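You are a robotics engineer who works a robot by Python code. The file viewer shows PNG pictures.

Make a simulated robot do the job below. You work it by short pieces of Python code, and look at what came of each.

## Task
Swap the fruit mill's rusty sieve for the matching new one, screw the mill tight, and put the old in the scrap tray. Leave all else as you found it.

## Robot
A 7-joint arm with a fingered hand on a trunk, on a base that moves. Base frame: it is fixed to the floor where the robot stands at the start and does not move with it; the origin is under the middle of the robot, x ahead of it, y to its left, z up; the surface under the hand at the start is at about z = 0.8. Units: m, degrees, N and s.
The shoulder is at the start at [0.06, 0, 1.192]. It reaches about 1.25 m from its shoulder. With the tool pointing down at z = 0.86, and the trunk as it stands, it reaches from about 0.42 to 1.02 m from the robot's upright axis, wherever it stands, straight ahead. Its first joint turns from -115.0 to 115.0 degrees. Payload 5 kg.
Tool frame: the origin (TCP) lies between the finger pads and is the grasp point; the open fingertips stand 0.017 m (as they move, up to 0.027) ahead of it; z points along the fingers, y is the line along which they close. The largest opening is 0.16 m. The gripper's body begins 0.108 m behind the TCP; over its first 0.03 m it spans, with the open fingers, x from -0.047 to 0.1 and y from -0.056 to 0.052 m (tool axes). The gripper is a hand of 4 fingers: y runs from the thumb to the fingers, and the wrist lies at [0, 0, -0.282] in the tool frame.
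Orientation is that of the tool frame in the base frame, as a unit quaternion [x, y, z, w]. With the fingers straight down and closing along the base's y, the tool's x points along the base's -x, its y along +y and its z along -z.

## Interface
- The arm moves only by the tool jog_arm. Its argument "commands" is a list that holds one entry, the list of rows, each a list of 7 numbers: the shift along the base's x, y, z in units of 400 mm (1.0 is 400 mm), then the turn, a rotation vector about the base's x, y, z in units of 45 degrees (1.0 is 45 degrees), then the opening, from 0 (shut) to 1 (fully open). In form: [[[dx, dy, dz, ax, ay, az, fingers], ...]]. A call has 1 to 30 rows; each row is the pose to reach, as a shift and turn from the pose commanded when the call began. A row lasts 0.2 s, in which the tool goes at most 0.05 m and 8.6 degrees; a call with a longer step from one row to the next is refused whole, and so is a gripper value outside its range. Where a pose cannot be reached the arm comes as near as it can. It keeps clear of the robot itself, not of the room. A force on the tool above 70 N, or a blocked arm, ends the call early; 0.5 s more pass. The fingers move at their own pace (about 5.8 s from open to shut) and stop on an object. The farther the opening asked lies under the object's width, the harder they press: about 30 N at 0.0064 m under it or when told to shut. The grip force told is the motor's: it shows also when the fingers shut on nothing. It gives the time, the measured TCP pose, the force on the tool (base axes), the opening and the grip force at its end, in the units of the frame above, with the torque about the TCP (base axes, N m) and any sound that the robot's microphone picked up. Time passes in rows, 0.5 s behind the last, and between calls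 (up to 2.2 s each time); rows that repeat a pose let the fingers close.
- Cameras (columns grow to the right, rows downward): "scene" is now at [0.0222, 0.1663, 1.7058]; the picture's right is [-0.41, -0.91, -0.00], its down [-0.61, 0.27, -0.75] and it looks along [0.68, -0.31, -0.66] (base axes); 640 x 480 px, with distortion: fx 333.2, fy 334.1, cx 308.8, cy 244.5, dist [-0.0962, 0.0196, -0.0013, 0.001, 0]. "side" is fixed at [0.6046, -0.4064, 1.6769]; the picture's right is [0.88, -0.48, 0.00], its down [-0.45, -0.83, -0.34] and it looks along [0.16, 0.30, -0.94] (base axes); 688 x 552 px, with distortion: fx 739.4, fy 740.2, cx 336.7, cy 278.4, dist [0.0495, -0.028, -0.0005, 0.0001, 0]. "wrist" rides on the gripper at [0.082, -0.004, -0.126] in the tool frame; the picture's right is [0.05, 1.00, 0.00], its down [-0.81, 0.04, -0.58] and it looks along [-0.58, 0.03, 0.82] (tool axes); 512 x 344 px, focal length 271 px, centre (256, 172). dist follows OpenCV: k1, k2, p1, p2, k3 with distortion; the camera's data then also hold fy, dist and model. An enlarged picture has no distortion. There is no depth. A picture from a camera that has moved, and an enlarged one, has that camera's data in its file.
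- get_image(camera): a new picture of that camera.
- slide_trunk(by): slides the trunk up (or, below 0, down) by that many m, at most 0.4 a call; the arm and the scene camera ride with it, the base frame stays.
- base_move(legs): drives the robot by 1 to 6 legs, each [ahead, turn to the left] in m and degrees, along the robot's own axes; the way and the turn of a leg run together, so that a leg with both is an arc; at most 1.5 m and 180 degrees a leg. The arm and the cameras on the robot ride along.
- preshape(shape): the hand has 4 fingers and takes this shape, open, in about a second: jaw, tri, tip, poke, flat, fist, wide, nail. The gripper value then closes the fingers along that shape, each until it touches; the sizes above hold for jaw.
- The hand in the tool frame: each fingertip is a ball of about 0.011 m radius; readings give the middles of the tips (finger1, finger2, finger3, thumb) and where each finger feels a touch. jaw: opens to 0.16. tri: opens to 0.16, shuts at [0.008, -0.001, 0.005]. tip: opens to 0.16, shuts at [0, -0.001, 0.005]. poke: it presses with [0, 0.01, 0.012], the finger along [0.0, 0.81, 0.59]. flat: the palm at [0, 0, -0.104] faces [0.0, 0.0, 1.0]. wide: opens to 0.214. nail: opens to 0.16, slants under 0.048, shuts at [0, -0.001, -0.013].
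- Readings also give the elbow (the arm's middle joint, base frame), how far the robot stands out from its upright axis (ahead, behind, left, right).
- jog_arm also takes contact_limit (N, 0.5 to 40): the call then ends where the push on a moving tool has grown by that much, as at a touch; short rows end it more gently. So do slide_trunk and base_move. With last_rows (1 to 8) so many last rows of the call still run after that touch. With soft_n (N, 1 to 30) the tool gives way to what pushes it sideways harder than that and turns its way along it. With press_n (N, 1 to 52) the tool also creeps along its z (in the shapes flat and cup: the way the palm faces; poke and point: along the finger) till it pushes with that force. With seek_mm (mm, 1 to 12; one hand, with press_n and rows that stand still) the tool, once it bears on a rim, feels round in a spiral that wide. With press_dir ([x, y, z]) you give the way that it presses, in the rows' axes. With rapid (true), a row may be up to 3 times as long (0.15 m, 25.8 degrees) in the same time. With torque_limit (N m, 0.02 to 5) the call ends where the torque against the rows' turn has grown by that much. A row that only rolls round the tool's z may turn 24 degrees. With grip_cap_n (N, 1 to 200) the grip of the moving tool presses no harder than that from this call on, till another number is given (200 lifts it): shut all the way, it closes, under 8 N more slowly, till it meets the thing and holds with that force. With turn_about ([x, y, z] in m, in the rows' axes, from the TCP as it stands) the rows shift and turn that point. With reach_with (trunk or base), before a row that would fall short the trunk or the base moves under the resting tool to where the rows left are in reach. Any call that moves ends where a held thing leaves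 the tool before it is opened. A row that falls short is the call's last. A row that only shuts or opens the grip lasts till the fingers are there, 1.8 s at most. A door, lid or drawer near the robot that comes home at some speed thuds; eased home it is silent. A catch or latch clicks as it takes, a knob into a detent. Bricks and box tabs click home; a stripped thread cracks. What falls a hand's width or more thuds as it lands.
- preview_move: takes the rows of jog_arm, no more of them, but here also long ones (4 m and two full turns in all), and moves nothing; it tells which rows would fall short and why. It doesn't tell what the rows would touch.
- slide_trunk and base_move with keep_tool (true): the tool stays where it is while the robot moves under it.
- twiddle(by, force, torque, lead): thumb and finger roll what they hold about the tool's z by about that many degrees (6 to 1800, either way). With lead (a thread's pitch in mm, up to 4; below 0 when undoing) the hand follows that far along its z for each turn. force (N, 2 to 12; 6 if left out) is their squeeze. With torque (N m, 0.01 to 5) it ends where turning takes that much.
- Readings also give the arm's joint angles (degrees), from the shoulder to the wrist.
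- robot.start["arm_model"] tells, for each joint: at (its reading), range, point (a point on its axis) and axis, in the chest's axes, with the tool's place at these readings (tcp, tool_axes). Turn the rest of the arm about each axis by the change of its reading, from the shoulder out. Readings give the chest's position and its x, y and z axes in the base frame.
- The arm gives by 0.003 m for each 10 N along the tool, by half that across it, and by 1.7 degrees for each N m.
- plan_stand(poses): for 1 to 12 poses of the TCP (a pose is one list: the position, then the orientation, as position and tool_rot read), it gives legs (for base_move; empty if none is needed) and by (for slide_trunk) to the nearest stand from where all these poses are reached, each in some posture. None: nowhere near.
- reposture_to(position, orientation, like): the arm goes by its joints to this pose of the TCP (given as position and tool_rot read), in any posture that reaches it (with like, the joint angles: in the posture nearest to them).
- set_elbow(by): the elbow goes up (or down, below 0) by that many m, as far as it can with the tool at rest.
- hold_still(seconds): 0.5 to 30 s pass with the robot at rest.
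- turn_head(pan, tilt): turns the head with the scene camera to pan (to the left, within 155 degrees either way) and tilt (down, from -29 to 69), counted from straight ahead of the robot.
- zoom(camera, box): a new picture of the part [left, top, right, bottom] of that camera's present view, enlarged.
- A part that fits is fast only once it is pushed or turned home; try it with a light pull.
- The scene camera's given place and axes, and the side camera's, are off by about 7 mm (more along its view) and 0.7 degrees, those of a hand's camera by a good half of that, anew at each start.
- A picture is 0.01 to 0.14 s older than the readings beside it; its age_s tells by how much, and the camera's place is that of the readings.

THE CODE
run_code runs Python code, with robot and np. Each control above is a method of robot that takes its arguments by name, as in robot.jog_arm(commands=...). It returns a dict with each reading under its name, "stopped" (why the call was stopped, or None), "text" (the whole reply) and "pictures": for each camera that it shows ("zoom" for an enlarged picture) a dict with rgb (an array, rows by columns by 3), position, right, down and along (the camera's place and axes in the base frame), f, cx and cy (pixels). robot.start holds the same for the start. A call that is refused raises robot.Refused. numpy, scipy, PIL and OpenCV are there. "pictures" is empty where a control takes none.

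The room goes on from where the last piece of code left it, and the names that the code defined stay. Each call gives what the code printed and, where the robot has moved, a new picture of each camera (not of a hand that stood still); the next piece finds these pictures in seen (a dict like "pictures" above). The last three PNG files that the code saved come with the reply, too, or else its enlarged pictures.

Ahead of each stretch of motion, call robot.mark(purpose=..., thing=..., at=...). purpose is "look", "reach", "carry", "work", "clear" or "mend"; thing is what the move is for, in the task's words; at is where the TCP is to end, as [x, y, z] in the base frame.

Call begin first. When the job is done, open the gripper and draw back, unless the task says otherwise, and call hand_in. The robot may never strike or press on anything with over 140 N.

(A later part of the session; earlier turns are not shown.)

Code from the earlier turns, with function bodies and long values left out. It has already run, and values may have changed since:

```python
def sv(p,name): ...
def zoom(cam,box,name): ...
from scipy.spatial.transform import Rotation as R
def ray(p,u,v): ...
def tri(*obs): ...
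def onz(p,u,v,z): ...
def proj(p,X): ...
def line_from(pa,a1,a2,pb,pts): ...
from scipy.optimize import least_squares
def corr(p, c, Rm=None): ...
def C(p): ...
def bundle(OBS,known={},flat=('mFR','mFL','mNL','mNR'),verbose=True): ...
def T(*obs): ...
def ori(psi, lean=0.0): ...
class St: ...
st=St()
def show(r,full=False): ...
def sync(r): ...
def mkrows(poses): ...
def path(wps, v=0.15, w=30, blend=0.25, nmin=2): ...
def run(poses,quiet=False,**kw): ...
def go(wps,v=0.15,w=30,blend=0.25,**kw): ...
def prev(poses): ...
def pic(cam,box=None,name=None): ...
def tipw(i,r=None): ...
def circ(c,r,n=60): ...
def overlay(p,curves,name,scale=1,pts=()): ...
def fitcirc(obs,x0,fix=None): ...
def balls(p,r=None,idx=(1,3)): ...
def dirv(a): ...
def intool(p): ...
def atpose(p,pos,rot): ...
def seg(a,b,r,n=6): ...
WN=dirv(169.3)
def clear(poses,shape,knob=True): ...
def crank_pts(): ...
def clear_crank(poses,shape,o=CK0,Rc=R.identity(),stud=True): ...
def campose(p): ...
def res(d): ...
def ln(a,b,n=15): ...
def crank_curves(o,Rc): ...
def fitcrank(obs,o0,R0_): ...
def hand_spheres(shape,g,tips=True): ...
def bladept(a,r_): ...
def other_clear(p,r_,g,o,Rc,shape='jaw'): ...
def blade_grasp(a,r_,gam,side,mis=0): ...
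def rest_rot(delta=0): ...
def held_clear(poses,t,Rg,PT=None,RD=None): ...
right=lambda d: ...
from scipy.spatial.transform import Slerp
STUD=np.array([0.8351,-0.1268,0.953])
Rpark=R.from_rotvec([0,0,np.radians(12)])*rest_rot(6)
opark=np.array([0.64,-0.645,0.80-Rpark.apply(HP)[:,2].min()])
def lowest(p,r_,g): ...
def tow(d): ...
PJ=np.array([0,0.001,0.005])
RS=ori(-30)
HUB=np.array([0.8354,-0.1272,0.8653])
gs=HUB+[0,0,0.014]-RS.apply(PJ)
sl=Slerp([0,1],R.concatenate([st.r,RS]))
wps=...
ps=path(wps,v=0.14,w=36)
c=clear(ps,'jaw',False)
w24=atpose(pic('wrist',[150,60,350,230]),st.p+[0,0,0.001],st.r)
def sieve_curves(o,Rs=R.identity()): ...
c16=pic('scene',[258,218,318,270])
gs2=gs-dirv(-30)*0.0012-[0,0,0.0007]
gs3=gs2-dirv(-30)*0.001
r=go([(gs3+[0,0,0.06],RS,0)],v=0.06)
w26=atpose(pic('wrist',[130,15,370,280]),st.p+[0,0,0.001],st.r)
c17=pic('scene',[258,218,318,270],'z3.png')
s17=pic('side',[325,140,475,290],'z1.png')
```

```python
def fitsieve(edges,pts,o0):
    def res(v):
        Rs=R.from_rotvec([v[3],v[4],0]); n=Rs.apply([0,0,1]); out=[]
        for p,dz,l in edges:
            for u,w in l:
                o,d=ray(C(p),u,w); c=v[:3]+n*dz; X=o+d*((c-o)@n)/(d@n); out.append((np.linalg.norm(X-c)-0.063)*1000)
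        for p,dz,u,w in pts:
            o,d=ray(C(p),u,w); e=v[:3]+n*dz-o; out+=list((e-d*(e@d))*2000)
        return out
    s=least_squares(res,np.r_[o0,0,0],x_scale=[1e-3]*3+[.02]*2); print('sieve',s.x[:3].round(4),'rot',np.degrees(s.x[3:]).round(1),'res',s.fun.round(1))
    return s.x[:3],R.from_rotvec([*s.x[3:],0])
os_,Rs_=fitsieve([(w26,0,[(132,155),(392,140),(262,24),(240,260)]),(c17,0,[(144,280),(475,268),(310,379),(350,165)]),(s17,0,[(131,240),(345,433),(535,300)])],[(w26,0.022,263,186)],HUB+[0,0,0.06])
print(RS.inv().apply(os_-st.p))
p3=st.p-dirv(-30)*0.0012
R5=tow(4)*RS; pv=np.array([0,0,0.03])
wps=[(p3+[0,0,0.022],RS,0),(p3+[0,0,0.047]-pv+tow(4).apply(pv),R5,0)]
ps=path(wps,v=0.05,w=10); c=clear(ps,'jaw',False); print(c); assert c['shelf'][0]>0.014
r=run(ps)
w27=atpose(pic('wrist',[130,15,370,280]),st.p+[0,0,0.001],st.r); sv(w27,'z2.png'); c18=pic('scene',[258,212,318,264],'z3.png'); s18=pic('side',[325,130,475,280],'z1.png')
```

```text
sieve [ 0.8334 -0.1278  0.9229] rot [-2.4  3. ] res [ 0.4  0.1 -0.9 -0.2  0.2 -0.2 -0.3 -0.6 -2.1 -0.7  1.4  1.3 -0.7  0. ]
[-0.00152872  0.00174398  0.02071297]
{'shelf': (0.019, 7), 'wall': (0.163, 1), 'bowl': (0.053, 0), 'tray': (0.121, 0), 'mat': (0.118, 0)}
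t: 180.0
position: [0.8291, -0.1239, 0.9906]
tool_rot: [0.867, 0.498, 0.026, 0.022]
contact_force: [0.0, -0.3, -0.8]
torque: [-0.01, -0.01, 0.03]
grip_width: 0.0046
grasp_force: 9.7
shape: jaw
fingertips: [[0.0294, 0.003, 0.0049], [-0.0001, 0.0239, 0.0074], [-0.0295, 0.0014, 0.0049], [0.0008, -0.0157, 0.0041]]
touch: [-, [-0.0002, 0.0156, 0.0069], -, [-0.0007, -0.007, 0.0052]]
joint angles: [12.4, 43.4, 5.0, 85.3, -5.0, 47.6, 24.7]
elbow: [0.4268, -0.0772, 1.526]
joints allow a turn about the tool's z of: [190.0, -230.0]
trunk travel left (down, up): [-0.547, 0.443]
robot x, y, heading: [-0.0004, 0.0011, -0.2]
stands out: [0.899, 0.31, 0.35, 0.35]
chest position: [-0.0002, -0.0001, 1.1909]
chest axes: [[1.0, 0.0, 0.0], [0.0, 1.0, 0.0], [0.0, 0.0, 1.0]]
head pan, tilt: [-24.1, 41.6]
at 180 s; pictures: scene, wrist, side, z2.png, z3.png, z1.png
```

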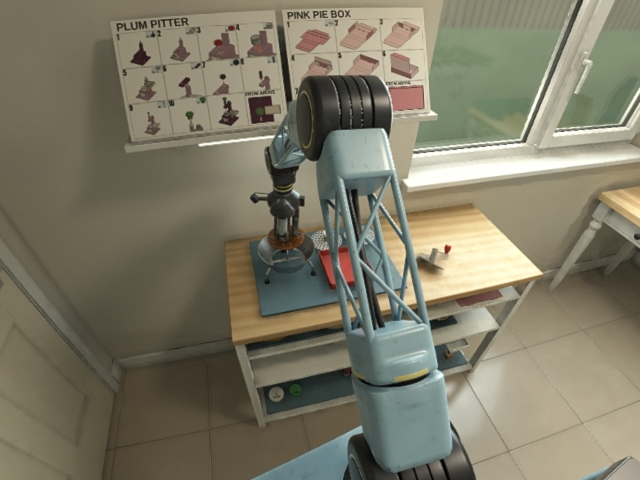

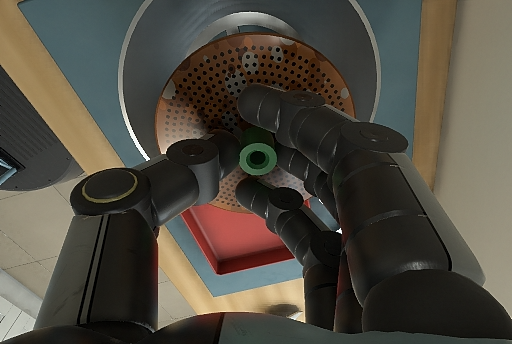

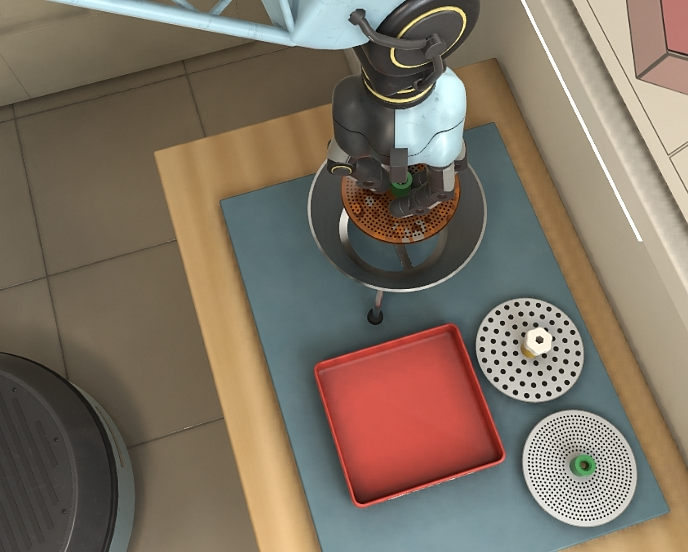

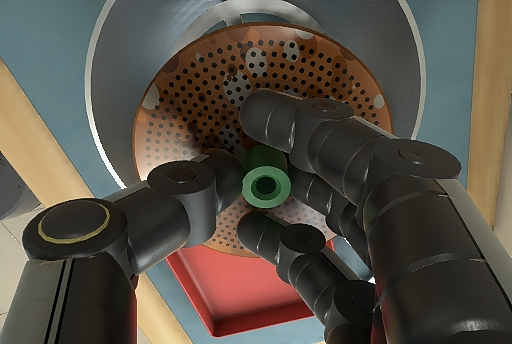

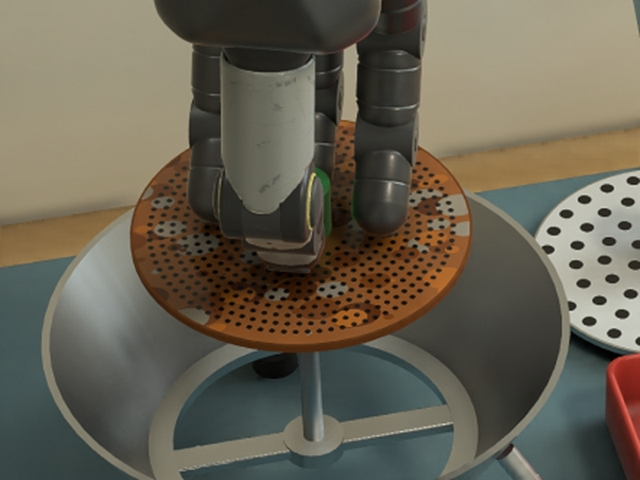

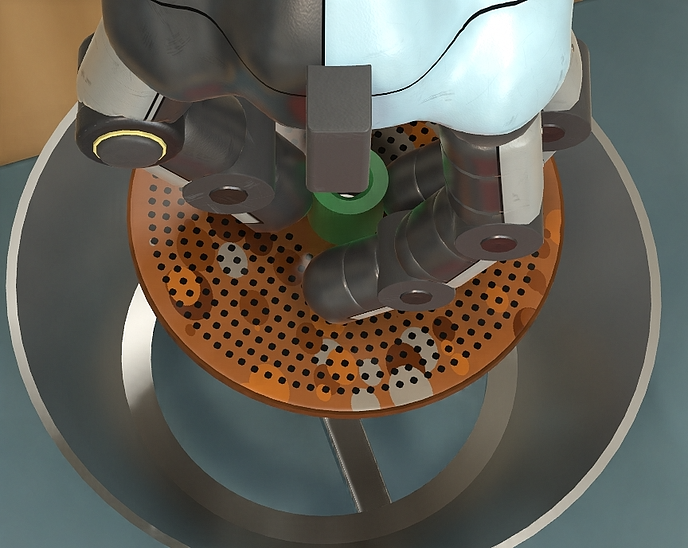

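```python
os_,Rs_=fitsieve([(w27,0,[(134,155),(393,135),(262,25),(240,260)]),(c18,0,[(131,235),(471,225),(300,343),(345,121)]),(s18,0,[(128,215),(345,412),(562,215)])],[(w27,0.022,267,187)],HUB+[0,0,0.104])
ts=st.r.inv().apply(os_-st.p); print(ts,st.r.inv().apply(Rs_.apply([0,0,1])))
RL=Rs_.inv()*st.r
TR=np.array([0.7425,-0.3217,0.825]); pt=TR-RL.apply(ts)
wps=[(st.p+[-0.03,-0.015,0.003],st.r,0),([pt[0]+0.005,pt[1]+0.02,0.975],RL,0),(pt+[0,0,0.06],RL,0),(pt+[0,0,0.009],RL,0)]
ps=path(wps,v=0.12,w=20); c=clear(ps,'jaw',False); print(c)
SP=np.vstack([circ([0,0,-0.003],0.063,60),circ([0,0,-0.003],0.04,40),circ([0,0,-0.012],0.011,12)])
hc=held_clear(ps,-RL.apply(ts),RL,SP,np.zeros(len(SP))); print(hc)
assert c['shelf'][0]>0.014 and min(h[1] for h in hc)>0.015 and min(h[0] for h in hc)>0.002
r=run(ps,quiet=True); show(r)
if not r['stopped']:
    r=go([(pt-[0,0,0.004],RL,0)],v=0.015,contact_limit=4)
w28=pic('wrist',None,'z1.png')
```

```text
sieve [ 0.8329 -0.1271  0.9712] rot [-1.6  0.1] res [-0.4 -0.5 -1.5 -0.   0.2 -1.  -0.6 -0.4 -1.6 -0.1  1.   1.2 -0.7  0.2]
[-0.00091356  0.00291852  0.01954404] [ 0.04784573  0.05268611 -0.99746427]
{'shelf': (0.021, 0), 'wall': (0.174, 0), 'bowl': (0.047, 5), 'tray': (0.035, 16), 'mat': (0.025, 16)}
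[(0.006, 0.057, 0.959), (0.01, 0.053, 0.96), (0.016, 0.05, 0.961), (0.014, 0.048, 0.959), (0.018, 0.038, 0.956), (0.036, 0.034, 0.954), (0.057, 0.034, 0.952), (0.079, 0.038, 0.949), (0.101, 0.036, 0.947), (0.12, 0.038, 0.94), (0.133, 0.04, 0.926), (0.14, 0.044, 0.905), (0.146, 0.057, 0.883), (0.15, 0.072, 0.861), (0.155, 0.084, 0.839), (0.158, 0.091, 0.826), (0.16, 0.094, 0.822)]
{'t': 183.9, 'position': [0.7399, -0.3195, 0.8545], 'tool_rot': [0.867, 0.497, 0.036, 0.011], 'contact_force': [-0.8, 0.1, -1.0], 'torque': [0.02, -0.01, -0.02], 'grip_width': 0.0046, 'grasp_force': 10.2, 'fingertips': [[0.0294, 0.003, 0.0049], [-0.0001, 0.0239, 0.0074], [-0.0295, 0.0014, 0.0049], [0.0008, -0.0157, 0.0041]], 'joint angles': [30.4, 51.4, 6.3, 90.6, -3.9, 34.9, 6.9], 'elbow': [0.4208, -0.2096, 1.4697], 'stopped': None}
t: 185.5
position: [0.74, -0.3184, 0.842]
tool_rot: [0.867, 0.497, 0.036, 0.011]
contact_force: [0.3, 1.0, 1.5]
torque: [-0.01, 0.09, -0.04]
grip_width: 0.0046
grasp_force: 10.2
shape: jaw
fingertips: [[0.0294, 0.003, 0.0049], [-0.0001, 0.0239, 0.0074], [-0.0295, 0.0014, 0.0049], [0.0008, -0.0157, 0.0041]]
touch: [-, [0.0003, 0.0161, 0.0073], -, [-0.0033, -0.0105, 0.0088]]
joint angles: [30.3, 52.4, 6.2, 90.4, -4.0, 34.1, 6.8]
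elbow: [0.4251, -0.2103, 1.4588]
joints allow a turn about the tool's z of: [210.0, -220.0]
trunk travel left (down, up): [-0.547, 0.443]
robot x, y, heading: [-0.0004, 0.0011, -0.2]
stands out: [0.809, 0.31, 0.35, 0.387]
chest position: [0.0008, 0.001, 1.1908]
chest axes: [[1.0, 0.0, -0.0001], [0.0, 1.0, 0.0001], [0.0001, -0.0001, 1.0]]
head pan, tilt: [-24.1, 41.6]
at 186 s; pictures: scene, wrist, side, z1.png
```

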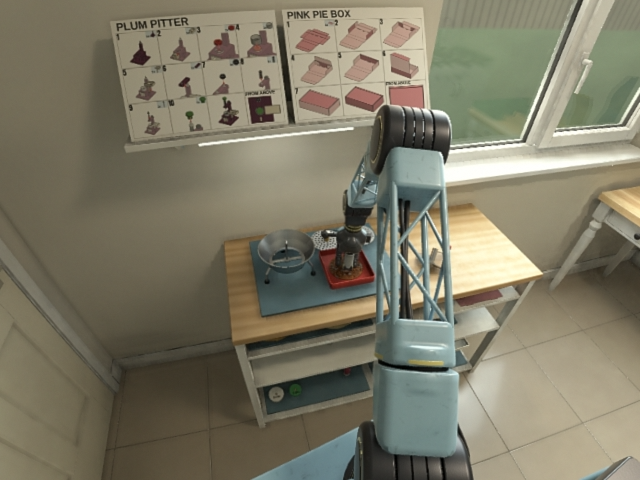

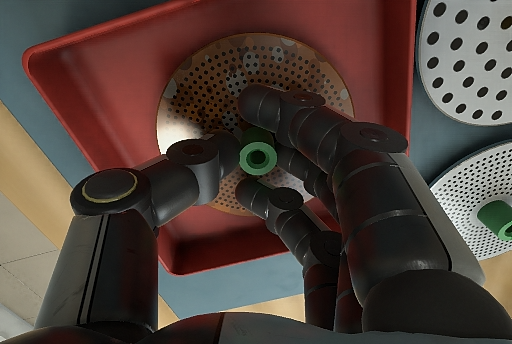

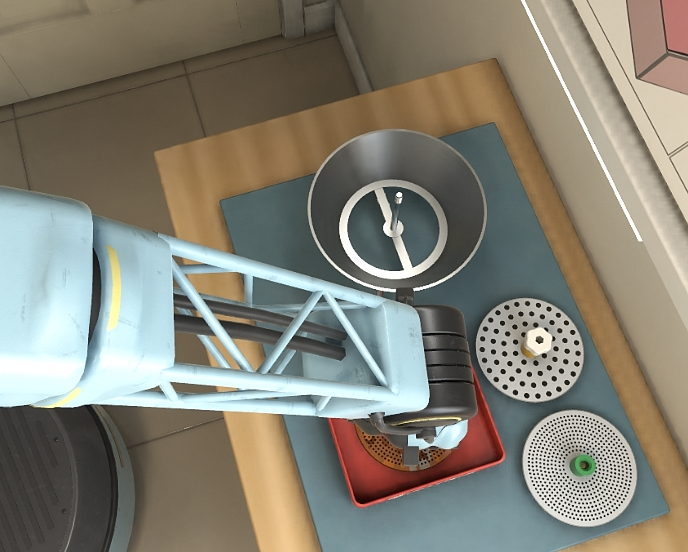

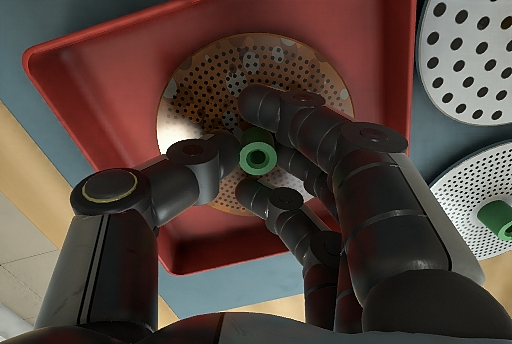

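```python
robot.mark(purpose='clear',thing="the rusty sieve",at=[float(x) for x in st.p+[0,0,0.045]])
r=run([(st.p,st.r,0.038)],quiet=True); show(r)
assert r['grip_width']>0.03
GS=np.array([0.8825,-0.4646,0.8215]); gg=GS+[0,0,0.014]-RS.apply([0,0.002,0.005])
wps=[(st.p+[0,0,0.055],st.r,0.044),(gg+[-0.01,0.01,0.055],RS,0.046),(gg+[0,0,0.025],RS,0.042),(gg+[0,0,0.002],RS,0.036)]
ps=path(wps,v=0.12,w=20); c=clear(ps,'jaw',False); print(c); assert min(c[k][0] for k in('shelf','wall','bowl','tray'))>0.01
robot.mark(purpose='reach',thing="the matching new sieve",at=[float(x) for x in gg])
r=run(ps)
w29=atpose(pic('wrist',[130,15,370,280]),st.p+[0,0,0.001],st.r); overlay(w29,sieve_curves(GS),'z1.png',2)
s19=pic('side',[335,160,455,285],'z2.png'); c19=pic('scene',[255,222,380,300],'z3.png')
```

```text
{'t': 187.2, 'position': [0.7395, -0.3186, 0.8402], 'tool_rot': [0.867, 0.497, 0.034, 0.01], 'contact_force': [0.9, 0.1, 2.4], 'torque': [0.04, 0.11, -0.02], 'grip_width': 0.0503, 'grasp_force': 0.1, 'fingertips': [[0.0297, 0.0293, 0.0061], [-0.0006, 0.0354, 0.0068], [-0.0299, 0.0294, 0.006], [-0.0006, -0.0413, 0.0036]], 'joint angles': [30.3, 52.5, 6.1, 90.3, -4.0, 34.3, 6.8], 'elbow': [0.428, -0.2072, 1.4599], 'stopped': None}
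{'shelf': (0.061, 9), 'wall': (0.05, 12), 'bowl': (0.047, 0), 'tray': (0.027, 0), 'mat': (0.015, 14)}
t: 190.7
position: [0.8821, -0.462, 0.8433]
tool_rot: [0.867, 0.498, 0.0, 0.001]
contact_force: [0.5, 0.3, 1.1]
torque: [-0.04, -0.05, -0.02]
grip_width: 0.0389
grasp_force: 10.1
shape: jaw
fingertips: [[0.0297, 0.0293, 0.0061], [0.0002, 0.0296, 0.0058], [-0.0299, 0.0294, 0.006], [-0.0002, -0.0306, 0.0024]]
touch: [[0.0278, 0.0277, 0.0177], -, [-0.0305, 0.0279, 0.0178], -]
joint angles: [30.5, 78.3, 4.3, 32.9, -4.4, 68.8, 2.2]
elbow: [0.4895, -0.2514, 1.2503]
joints allow a turn about the tool's z of: [180.0, -180.0]
trunk travel left (down, up): [-0.547, 0.443]
robot x, y, heading: [-0.0004, 0.0011, -0.2]
stands out: [0.97, 0.31, 0.35, 0.539]
chest position: [0.0008, 0.001, 1.1908]
chest axes: [[1.0, 0.0, -0.0001], [0.0, 1.0, 0.0001], [0.0001, -0.0001, 1.0]]
head pan, tilt: [-24.1, 41.6]
at 191 s; pictures: scene, wrist, side, z1.png, z2.png, z3.png
```

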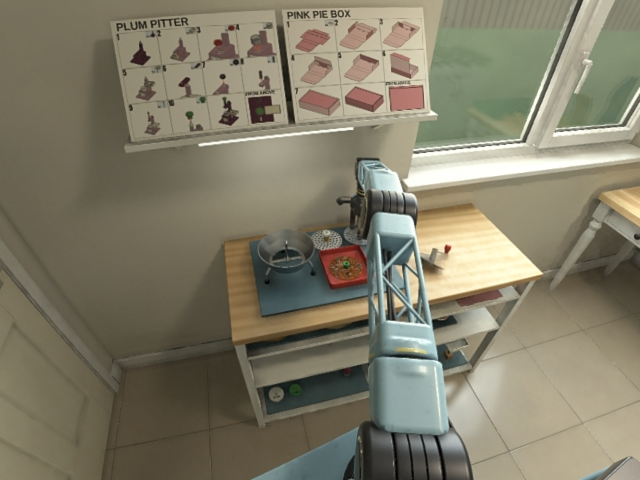

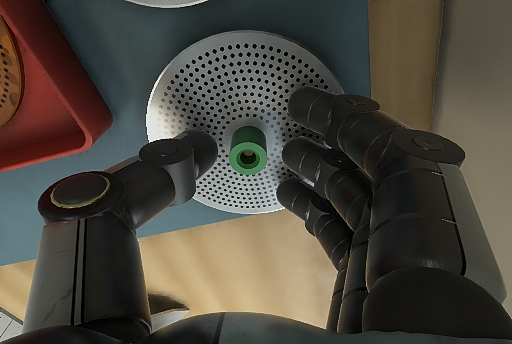

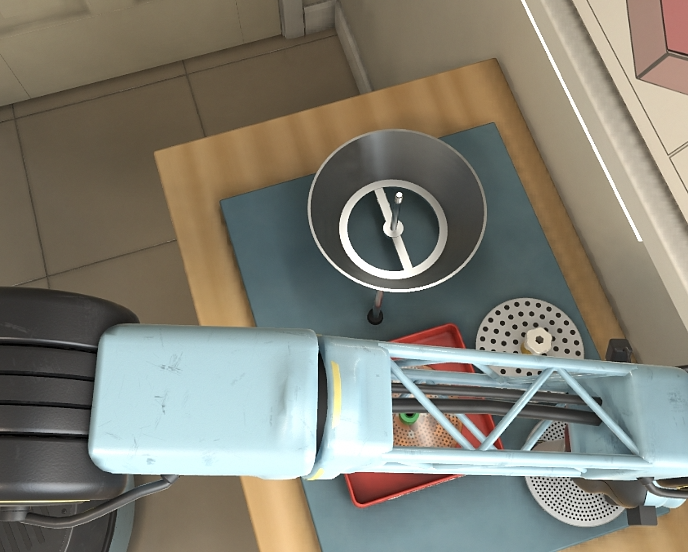

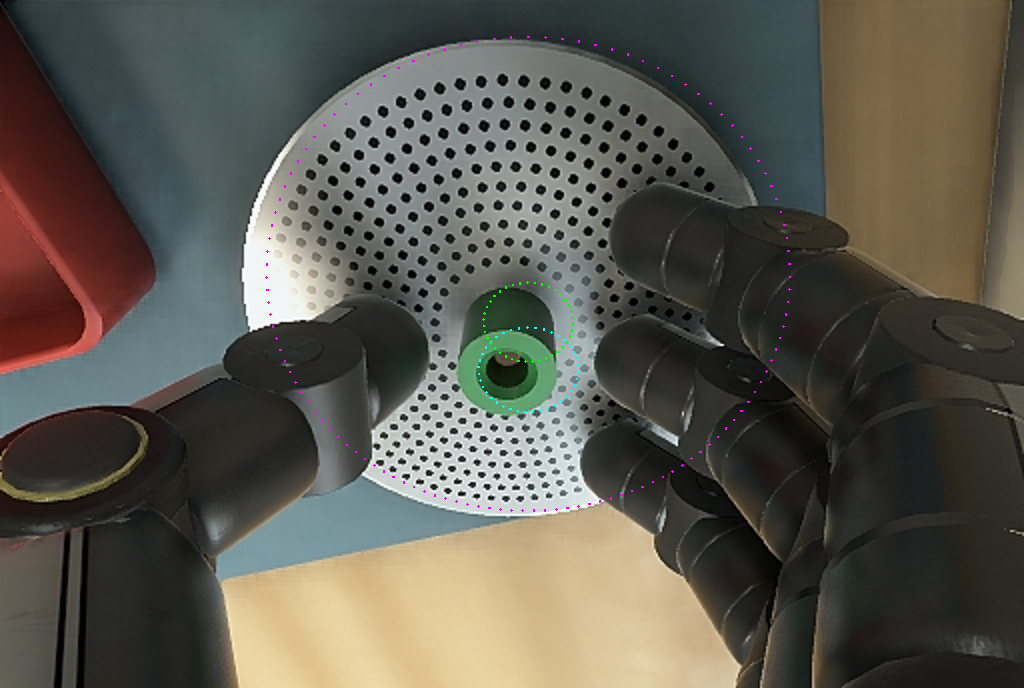

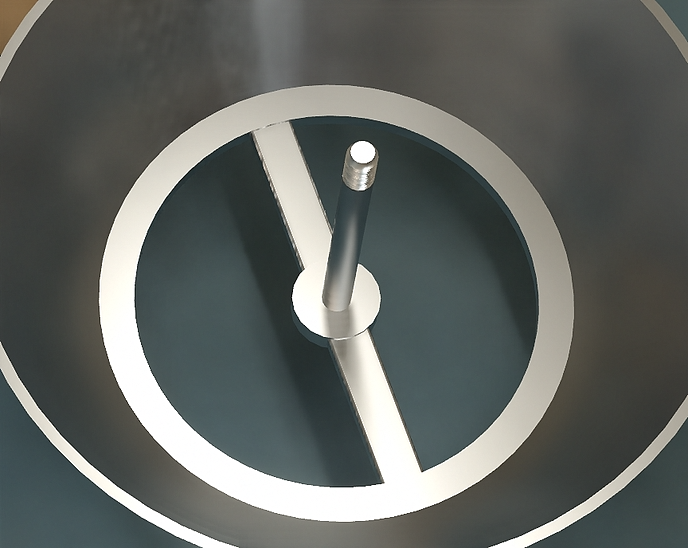

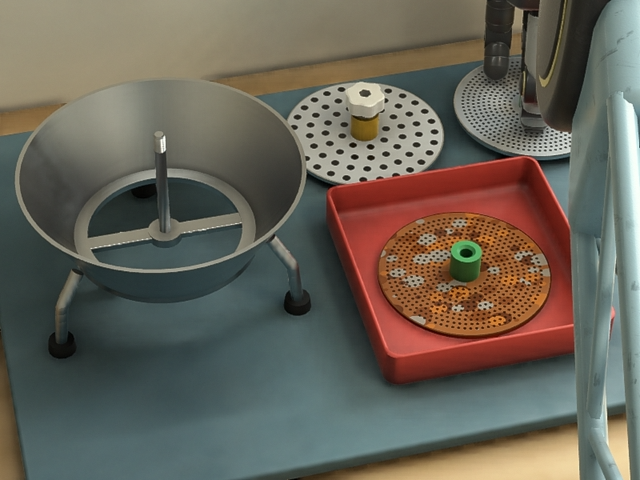

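```python
def fit_intool(p,edge,hub):
    # pretend the tool points straight down at the origin
    Rv=ori(90); q=atpose(p,np.zeros(3),Rv)
    o,Rs=fitsieve([(q,0,edge)],[(q,0.022,*hub)],np.array([0,0,-0.02])); t=Rv.inv().apply(o); n=Rv.inv().apply(Rs.apply([0,0,1])); print('in tool',t.round(4),n.round(3),'hub top',(t+n*0.022).round(4)); return t,n
fit_intool(w29,[(122,138),(254,20),(375,100),(250,257),(186,235),(145,70),(340,55)],(254,186))
fit_intool(w27,[(134,155),(393,135),(262,25),(240,260)],(267,187))
print(st.p,campose(pic('wrist'))[0],robot.start['pictures']['scene']['position'],c19['position'])
```

```text
sieve [ 0.0013 -0.0027 -0.0229] rot [-0.  -0.4] res [ 0.9  0.2 -0.3  1.1 -1.6  0.6 -1.   0.1 -0.6  0. ]
in tool [-0.0013 -0.0027  0.0229] [ 0.006  0.001 -1.   ] hub top [-0.0012 -0.0027  0.0009]
sieve [ 0.0022  0.0026 -0.0222] rot [-2.  -3.2] res [ 0.3  0.3 -0.5 -0.1  0.2  0.   0.1]
in tool [-0.0022  0.0026  0.0222] [ 0.056  0.035 -0.998] hub top [-0.001   0.0034  0.0002]
[ 0.88076795 -0.4636      0.8425    ] [ 0.88320816 -0.46154481  0.84291639] [0.0222 0.1663 1.7058] [0.0223 0.1664 1.7049]
at 191 s; pictures: none, as the robot has not moved
```

```python
gg2=st.p-dirv(-30)*0.003-[0,0,0.001]
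r=run([(gg2,RS,0),(gg2,RS,0),(gg2,RS,0)],grip_cap_n=10)
w30=pic('wrist',[130,15,370,280],'z1.png')
```

```text
t: 191.8
position: [0.8797, -0.4612, 0.8419]
tool_rot: [0.867, 0.498, 0.001, 0.001]
contact_force: [-0.8, 1.8, 4.6]
mean force: [0.14, -0.23, 3.23]
torque: [-0.05, -0.07, -0.01]
grip_width: 0.0222
grasp_force: 10.2
shape: jaw
fingertips: [[0.0297, 0.0192, 0.0054], [-0.0007, 0.0229, 0.0066], [-0.0305, 0.0193, 0.0053], [0.0, -0.0184, 0.002]]
touch: [-, [0.0003, 0.0185, 0.0129], -, [0.0013, -0.0103, 0.0042]]
joint angles: [30.6, 77.3, 4.3, 35.0, -4.4, 67.6, 2.3]
elbow: [0.4865, -0.2495, 1.2595]
joints allow a turn about the tool's z of: [180.0, -180.0]
trunk travel left (down, up): [-0.547, 0.443]
robot x, y, heading: [-0.0004, 0.0011, -0.2]
stands out: [0.962, 0.31, 0.35, 0.534]
chest position: [0.0006, 0.0011, 1.1908]
chest axes: [[1.0, 0.0, 0.0001], [0.0, 1.0, 0.0], [-0.0001, 0.0, 1.0]]
head pan, tilt: [-24.1, 41.6]
at 192 s; pictures: scene, wrist, side, z1.png
```

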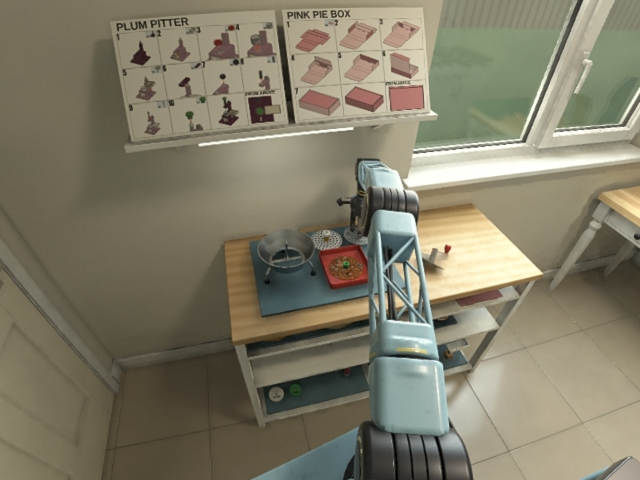

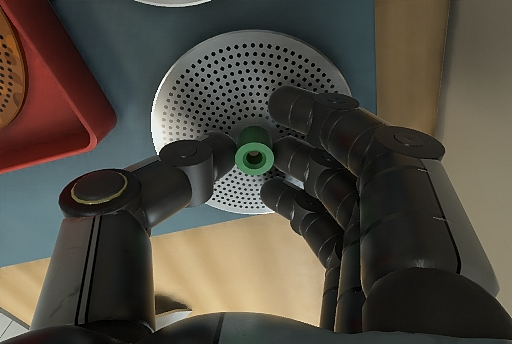

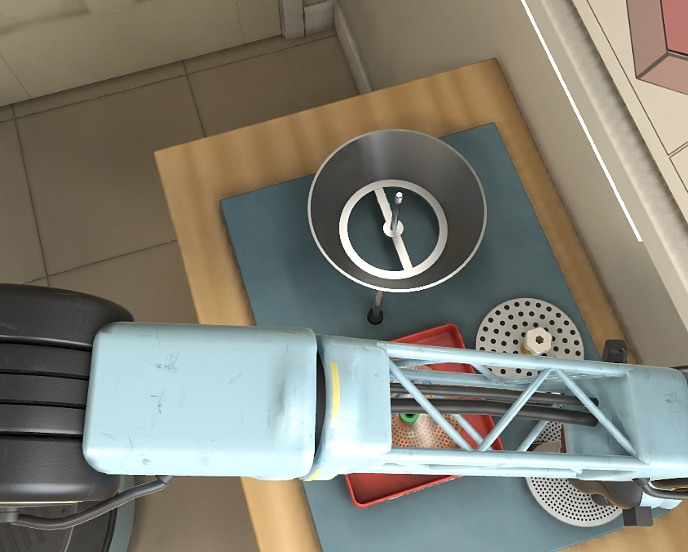

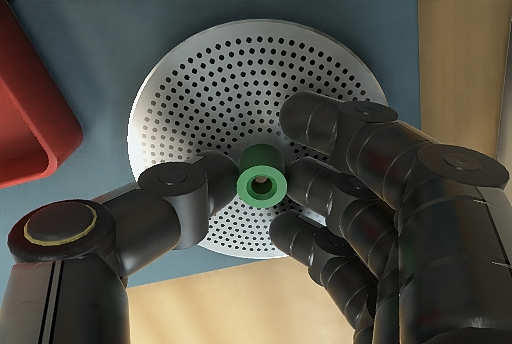

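```python
pq=np.array([0.792,-0.19,0.993])
wps=[(st.p+[0,0,0.05],RS,0),([0.80,-0.41,0.935],RL,0),([0.755,-0.30,0.99],RL,0),(pq,RL,0)]
ps=path(wps,v=0.12,w=8,blend=0.3); c=clear(ps,'jaw',False); hc=held_clear(ps,-RL.apply(ts),RL,SP,np.zeros(len(SP))); print(c,hc)
assert c['shelf'][0]>0.018 and min(h[1] for h in hc)>0.015
robot.mark(purpose='carry',thing="the matching new sieve",at=[0.833,-0.125,0.885])
r=run(ps)
w31=pic('wrist',[130,0,370,265],'z1.png'); c20=pic('scene',[268,215,338,268],'z2.png'); s20=pic('side',[320,165,480,325],'z3.png')
```

```text
{'shelf': (0.036, 19), 'wall': (0.055, 0), 'bowl': (0.054, 17), 'tray': (0.032, 0), 'mat': (0.018, 0)} [(0.282, 0.202, 0.814), (0.279, 0.196, 0.827), (0.274, 0.187, 0.847), (0.266, 0.176, 0.863), (0.253, 0.162, 0.874), (0.241, 0.148, 0.884), (0.229, 0.135, 0.894), (0.216, 0.12, 0.904), (0.201, 0.105, 0.914), (0.184, 0.089, 0.923), (0.166, 0.074, 0.933), (0.15, 0.063, 0.943), (0.134, 0.055, 0.951), (0.115, 0.049, 0.957), (0.095, 0.048, 0.959), (0.073, 0.048, 0.96), (0.051, 0.041, 0.961), (0.033, 0.041, 0.961), (0.023, 0.042, 0.962), (0.021, 0.043, 0.962)]
t: 196.3
position: [0.7931, -0.1889, 0.9933]
tool_rot: [0.866, 0.499, 0.033, 0.008]
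contact_force: [-0.2, -0.6, -0.8]
torque: [0.02, -0.01, -0.02]
grip_width: 0.0128
grasp_force: 10.2
shape: jaw
fingertips: [[0.0292, 0.0129, 0.0054], [-0.0001, 0.0227, 0.0084], [-0.0306, 0.0115, 0.0038], [0.0001, -0.0166, 0.0034]]
touch: [-, [0.0021, 0.0153, 0.0077], -, [0.0012, -0.0078, 0.0049]]
joint angles: [19.3, 41.4, 6.0, 89.2, -2.9, 46.3, 17.3]
elbow: [0.4007, -0.1162, 1.5415]
joints allow a turn about the tool's z of: [200.0, -230.0]
trunk travel left (down, up): [-0.547, 0.443]
robot x, y, heading: [-0.0004, 0.0011, -0.2]
stands out: [0.869, 0.31, 0.35, 0.35]
chest position: [-0.0001, 0.0005, 1.193]
chest axes: [[1.0, 0.0, -0.0001], [0.0, 1.0, 0.0], [0.0001, 0.0, 1.0]]
head pan, tilt: [-24.1, 41.6]
at 196 s; pictures: scene, wrist, side, z1.png, z2.png, z3.png
```

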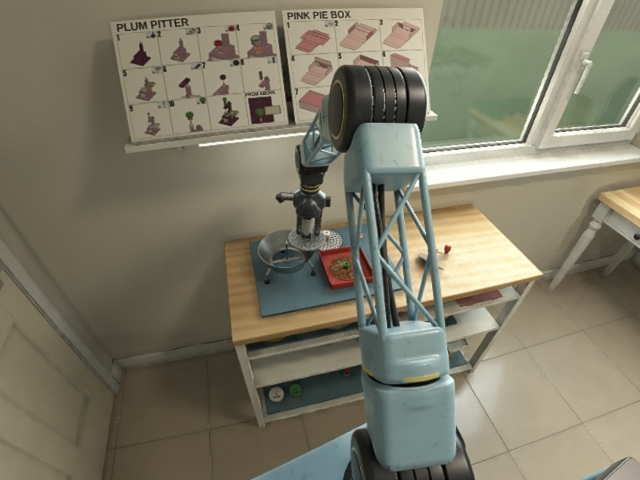

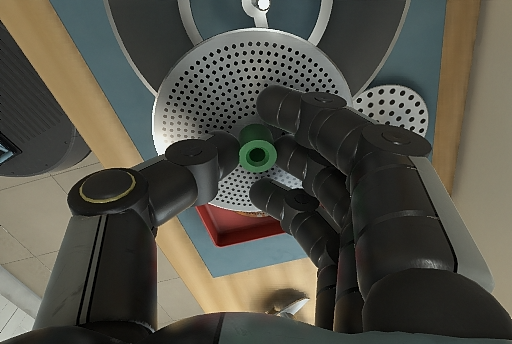

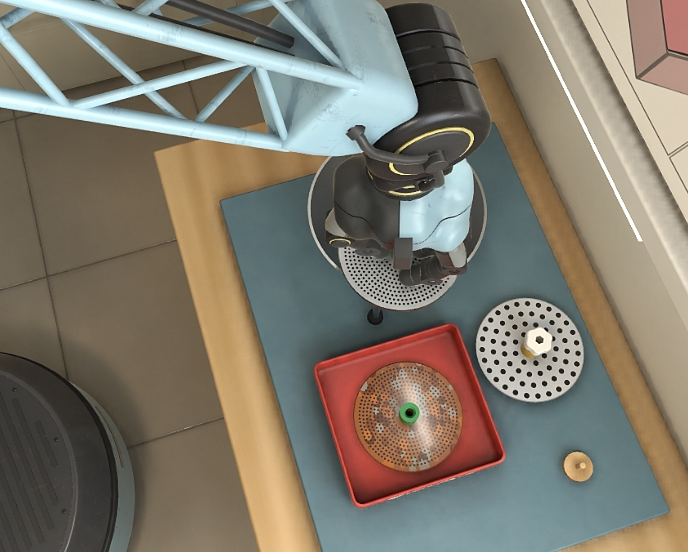

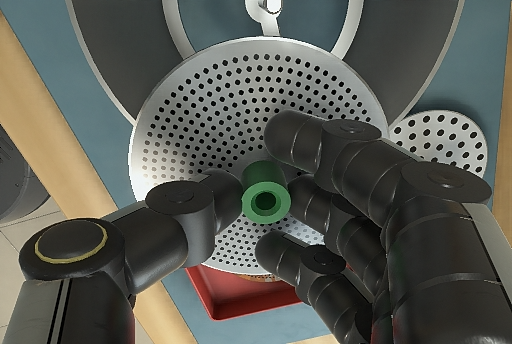

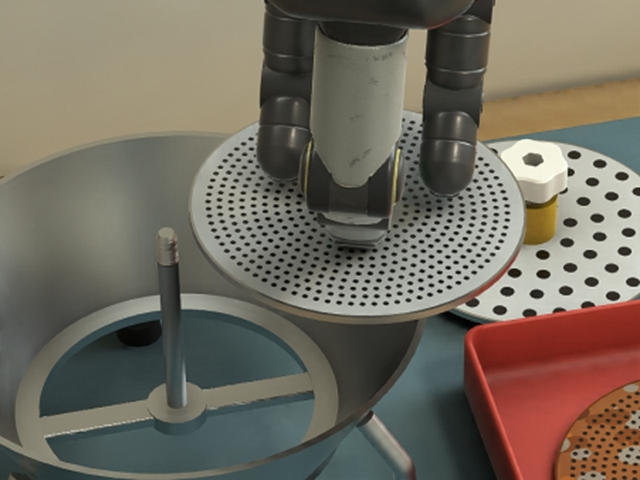

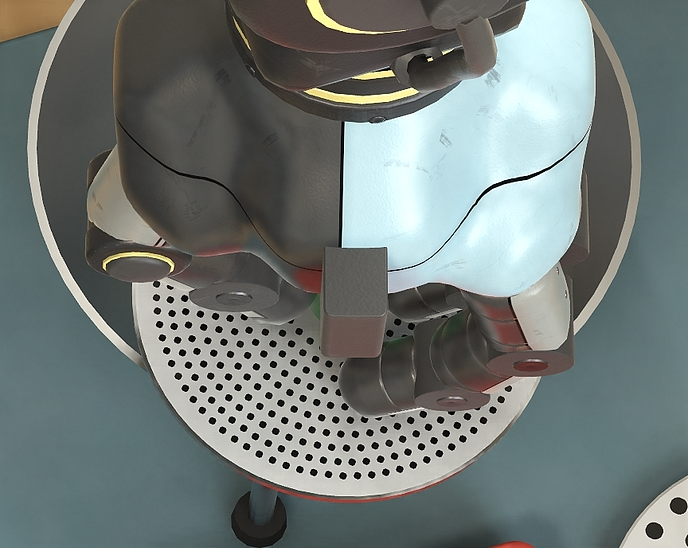

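```python
print('stud scene',onz(C(c20),165.5,232,0.953),proj(C(c20),STUD))
w31z=pic('wrist',[230,0,300,47],'z1.png')
pp,rr_=campose(w31); print('cmd',st.p,'read',r['position'],'cam',pp,np.degrees((rr_*RL.inv()).as_rotvec()).round(2),np.degrees((R.from_quat(r['tool_rot'])*RL.inv()).as_rotvec()).round(2))
pos=(pp+np.array(r['position'])+st.p)/3; rot=R.concatenate([rr_,R.from_quat(r['tool_rot']),RL]).mean()
w31p=atpose(w31,pos,rot); print('stud wrist',onz(C(w31p),273,4.5,0.953),proj(C(atpose(w31z,pos,rot)),STUD))
E_=[(w31p,0,[(130,165),(387,130),(262,38),(245,275),(160,80),(340,62)]),(c20,0,[(190,205),(526,222),(365,317),(230,137),(490,150)]),(s20,0,[(133,300),(350,494),(540,380),(200,440)])]
os_,Rs_=fitsieve(E_,[(w31p,0.022,266,201)],pq-[0,0,0.02])
fitsieve(E_[1:],[],pq-[0,0,0.02])
overlay(c20,sieve_curves(os_,Rs_)+[circ(STUD,0.003,16)],'z2.png',2); overlay(s20,sieve_curves(os_,Rs_),'z3.png',2)
```

```text
stud scene [ 0.83491703 -0.12649555  0.953     ] [166.1212791  231.31259181]
cmd [ 0.792 -0.19   0.993] read [0.7931, -0.1889, 0.9933] cam [ 0.79154037 -0.18944202  0.99218285] [ 0.09  0.35 -0.15] [ 0.23  0.26 -0.03]
stud wrist [ 0.83270989 -0.12648129  0.953     ] [272.53093894  12.8367866 ]
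sieve [ 0.796  -0.1887  0.9728] rot [2.  0.9] res [-0.6 -1.7 -1.7 -0.7 -0.2 -2.1 -0.8  0.2 -1.5  1.3 -0.1 -1.3 -0.9  1.7
 -0.6  1.  -2.2  0.9]
sieve [ 0.7973 -0.1893  0.9727] rot [2.8 0.8] res [-0.8  0.3  0.   0.1 -0.3  0.1 -1.1  0.5  0.3]
at 196 s; pictures: z1.png, z2.png, z3.png
```

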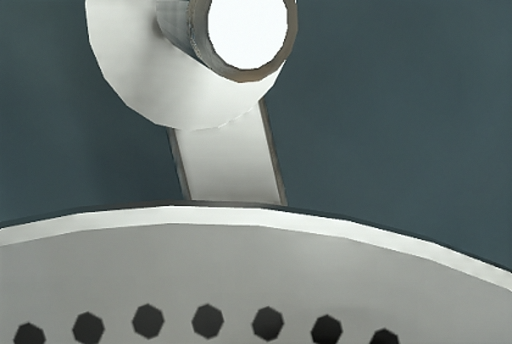

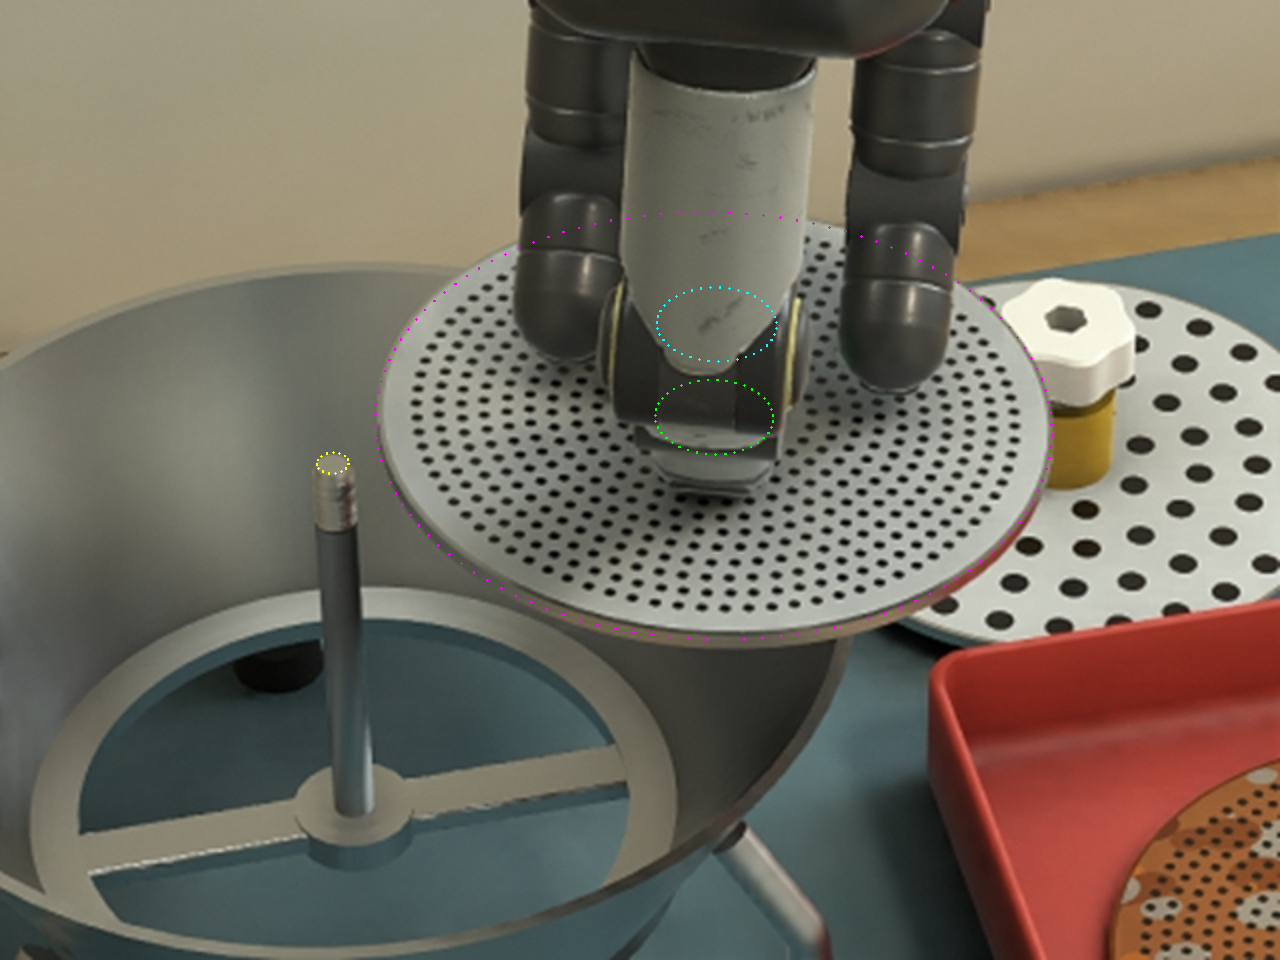

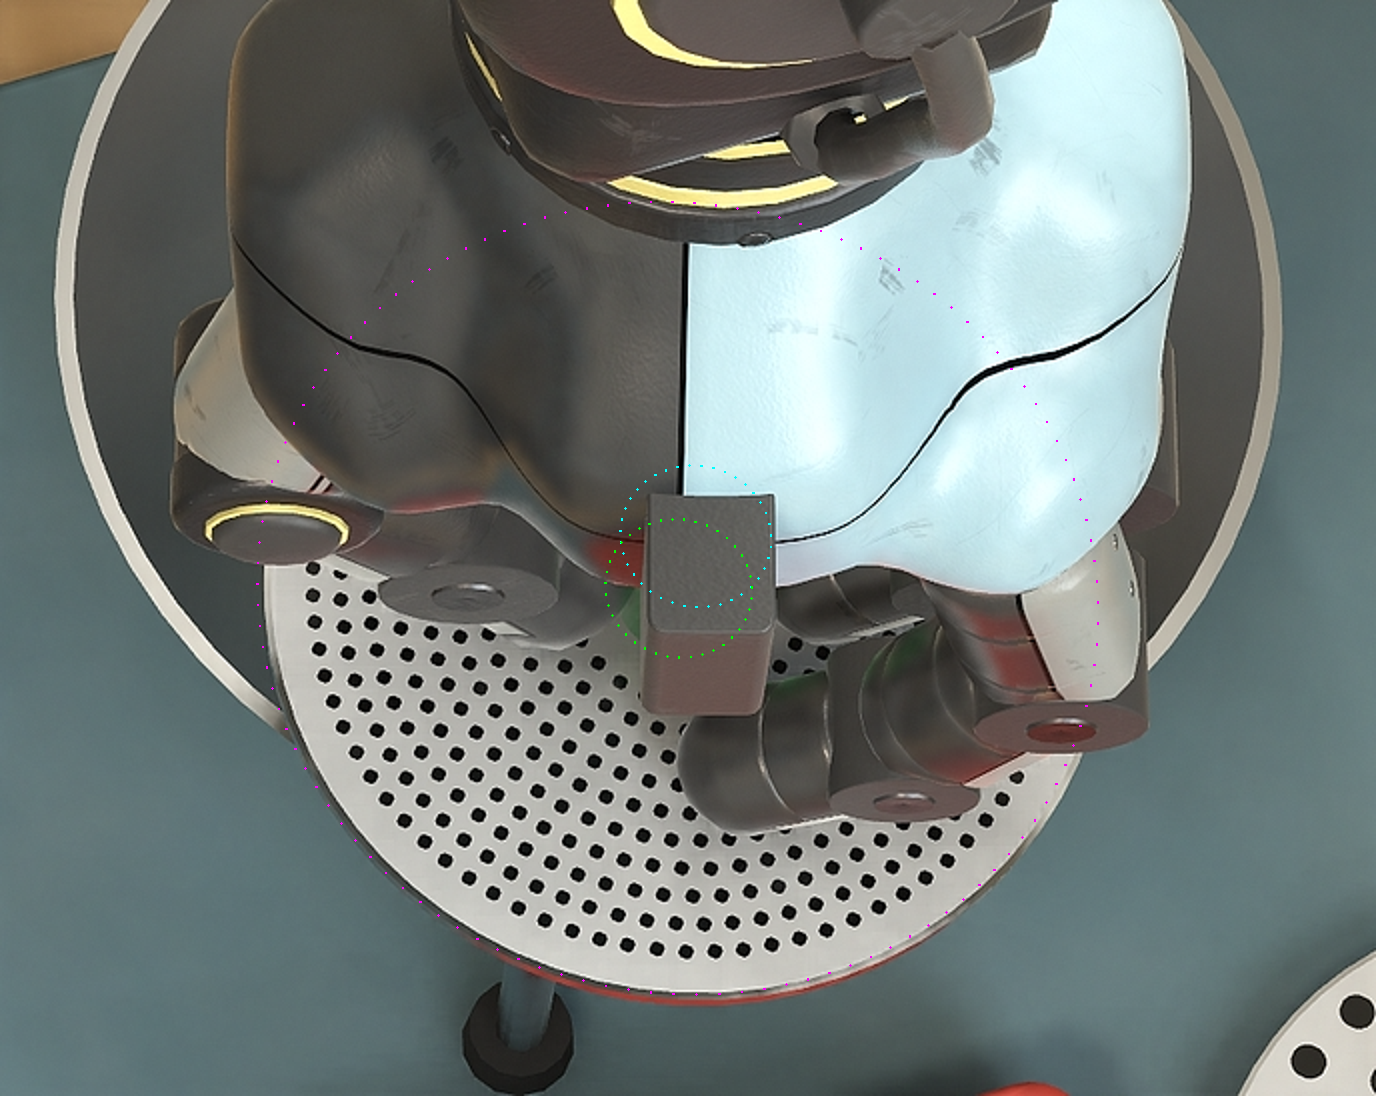

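```python
os_=np.array([0.7973,-0.1892,0.9727]); Rs_=R.from_rotvec(np.radians([2.4,0.8,0]))
tn=st.r.inv().apply(os_-st.p); RN=Rs_.inv()*st.r
pa=np.array([0.8351,-0.1268,0.9625])-RN.apply(tn)
ps=path([(pa+[-0.004,-0.006,0.004],RN,0),(pa,RN,0)],v=0.07); c=clear(ps,'jaw',False); print(c); assert c['shelf'][0]>0.018
r=run(ps,quiet=True); show(r)
c21=pic('scene',[258,215,318,267]); s21=pic('side',[325,130,475,280])
cv=sieve_curves(np.array([0.8351,-0.1268,0.9625])); overlay(c21,cv,'z2.png',2); overlay(s21,cv,'z3.png',2)
```

```text
{'shelf': (0.027, 5), 'wall': (0.171, 7), 'bowl': (0.055, 1), 'tray': (0.133, 0), 'mat': (0.154, 7)}
{'t': 198.4, 'position': [0.8307, -0.1259, 0.9822], 'tool_rot': [0.866, 0.498, 0.03, 0.03], 'contact_force': [0.1, -0.2, -1.2], 'torque': [0.01, 0.01, 0.01], 'grip_width': 0.0115, 'grasp_force': 10.3, 'fingertips': [[0.0294, 0.0114, 0.005], [-0.0001, 0.0227, 0.0084], [-0.0306, 0.0115, 0.0038], [-0.0006, -0.0171, 0.0034]], 'joint angles': [12.6, 43.6, 5.3, 86.2, -5.7, 45.7, 25.0], 'elbow': [0.4277, -0.0764, 1.5205], 'stopped': None}
at 198 s; pictures: scene, wrist, side, z2.png, z3.png
```

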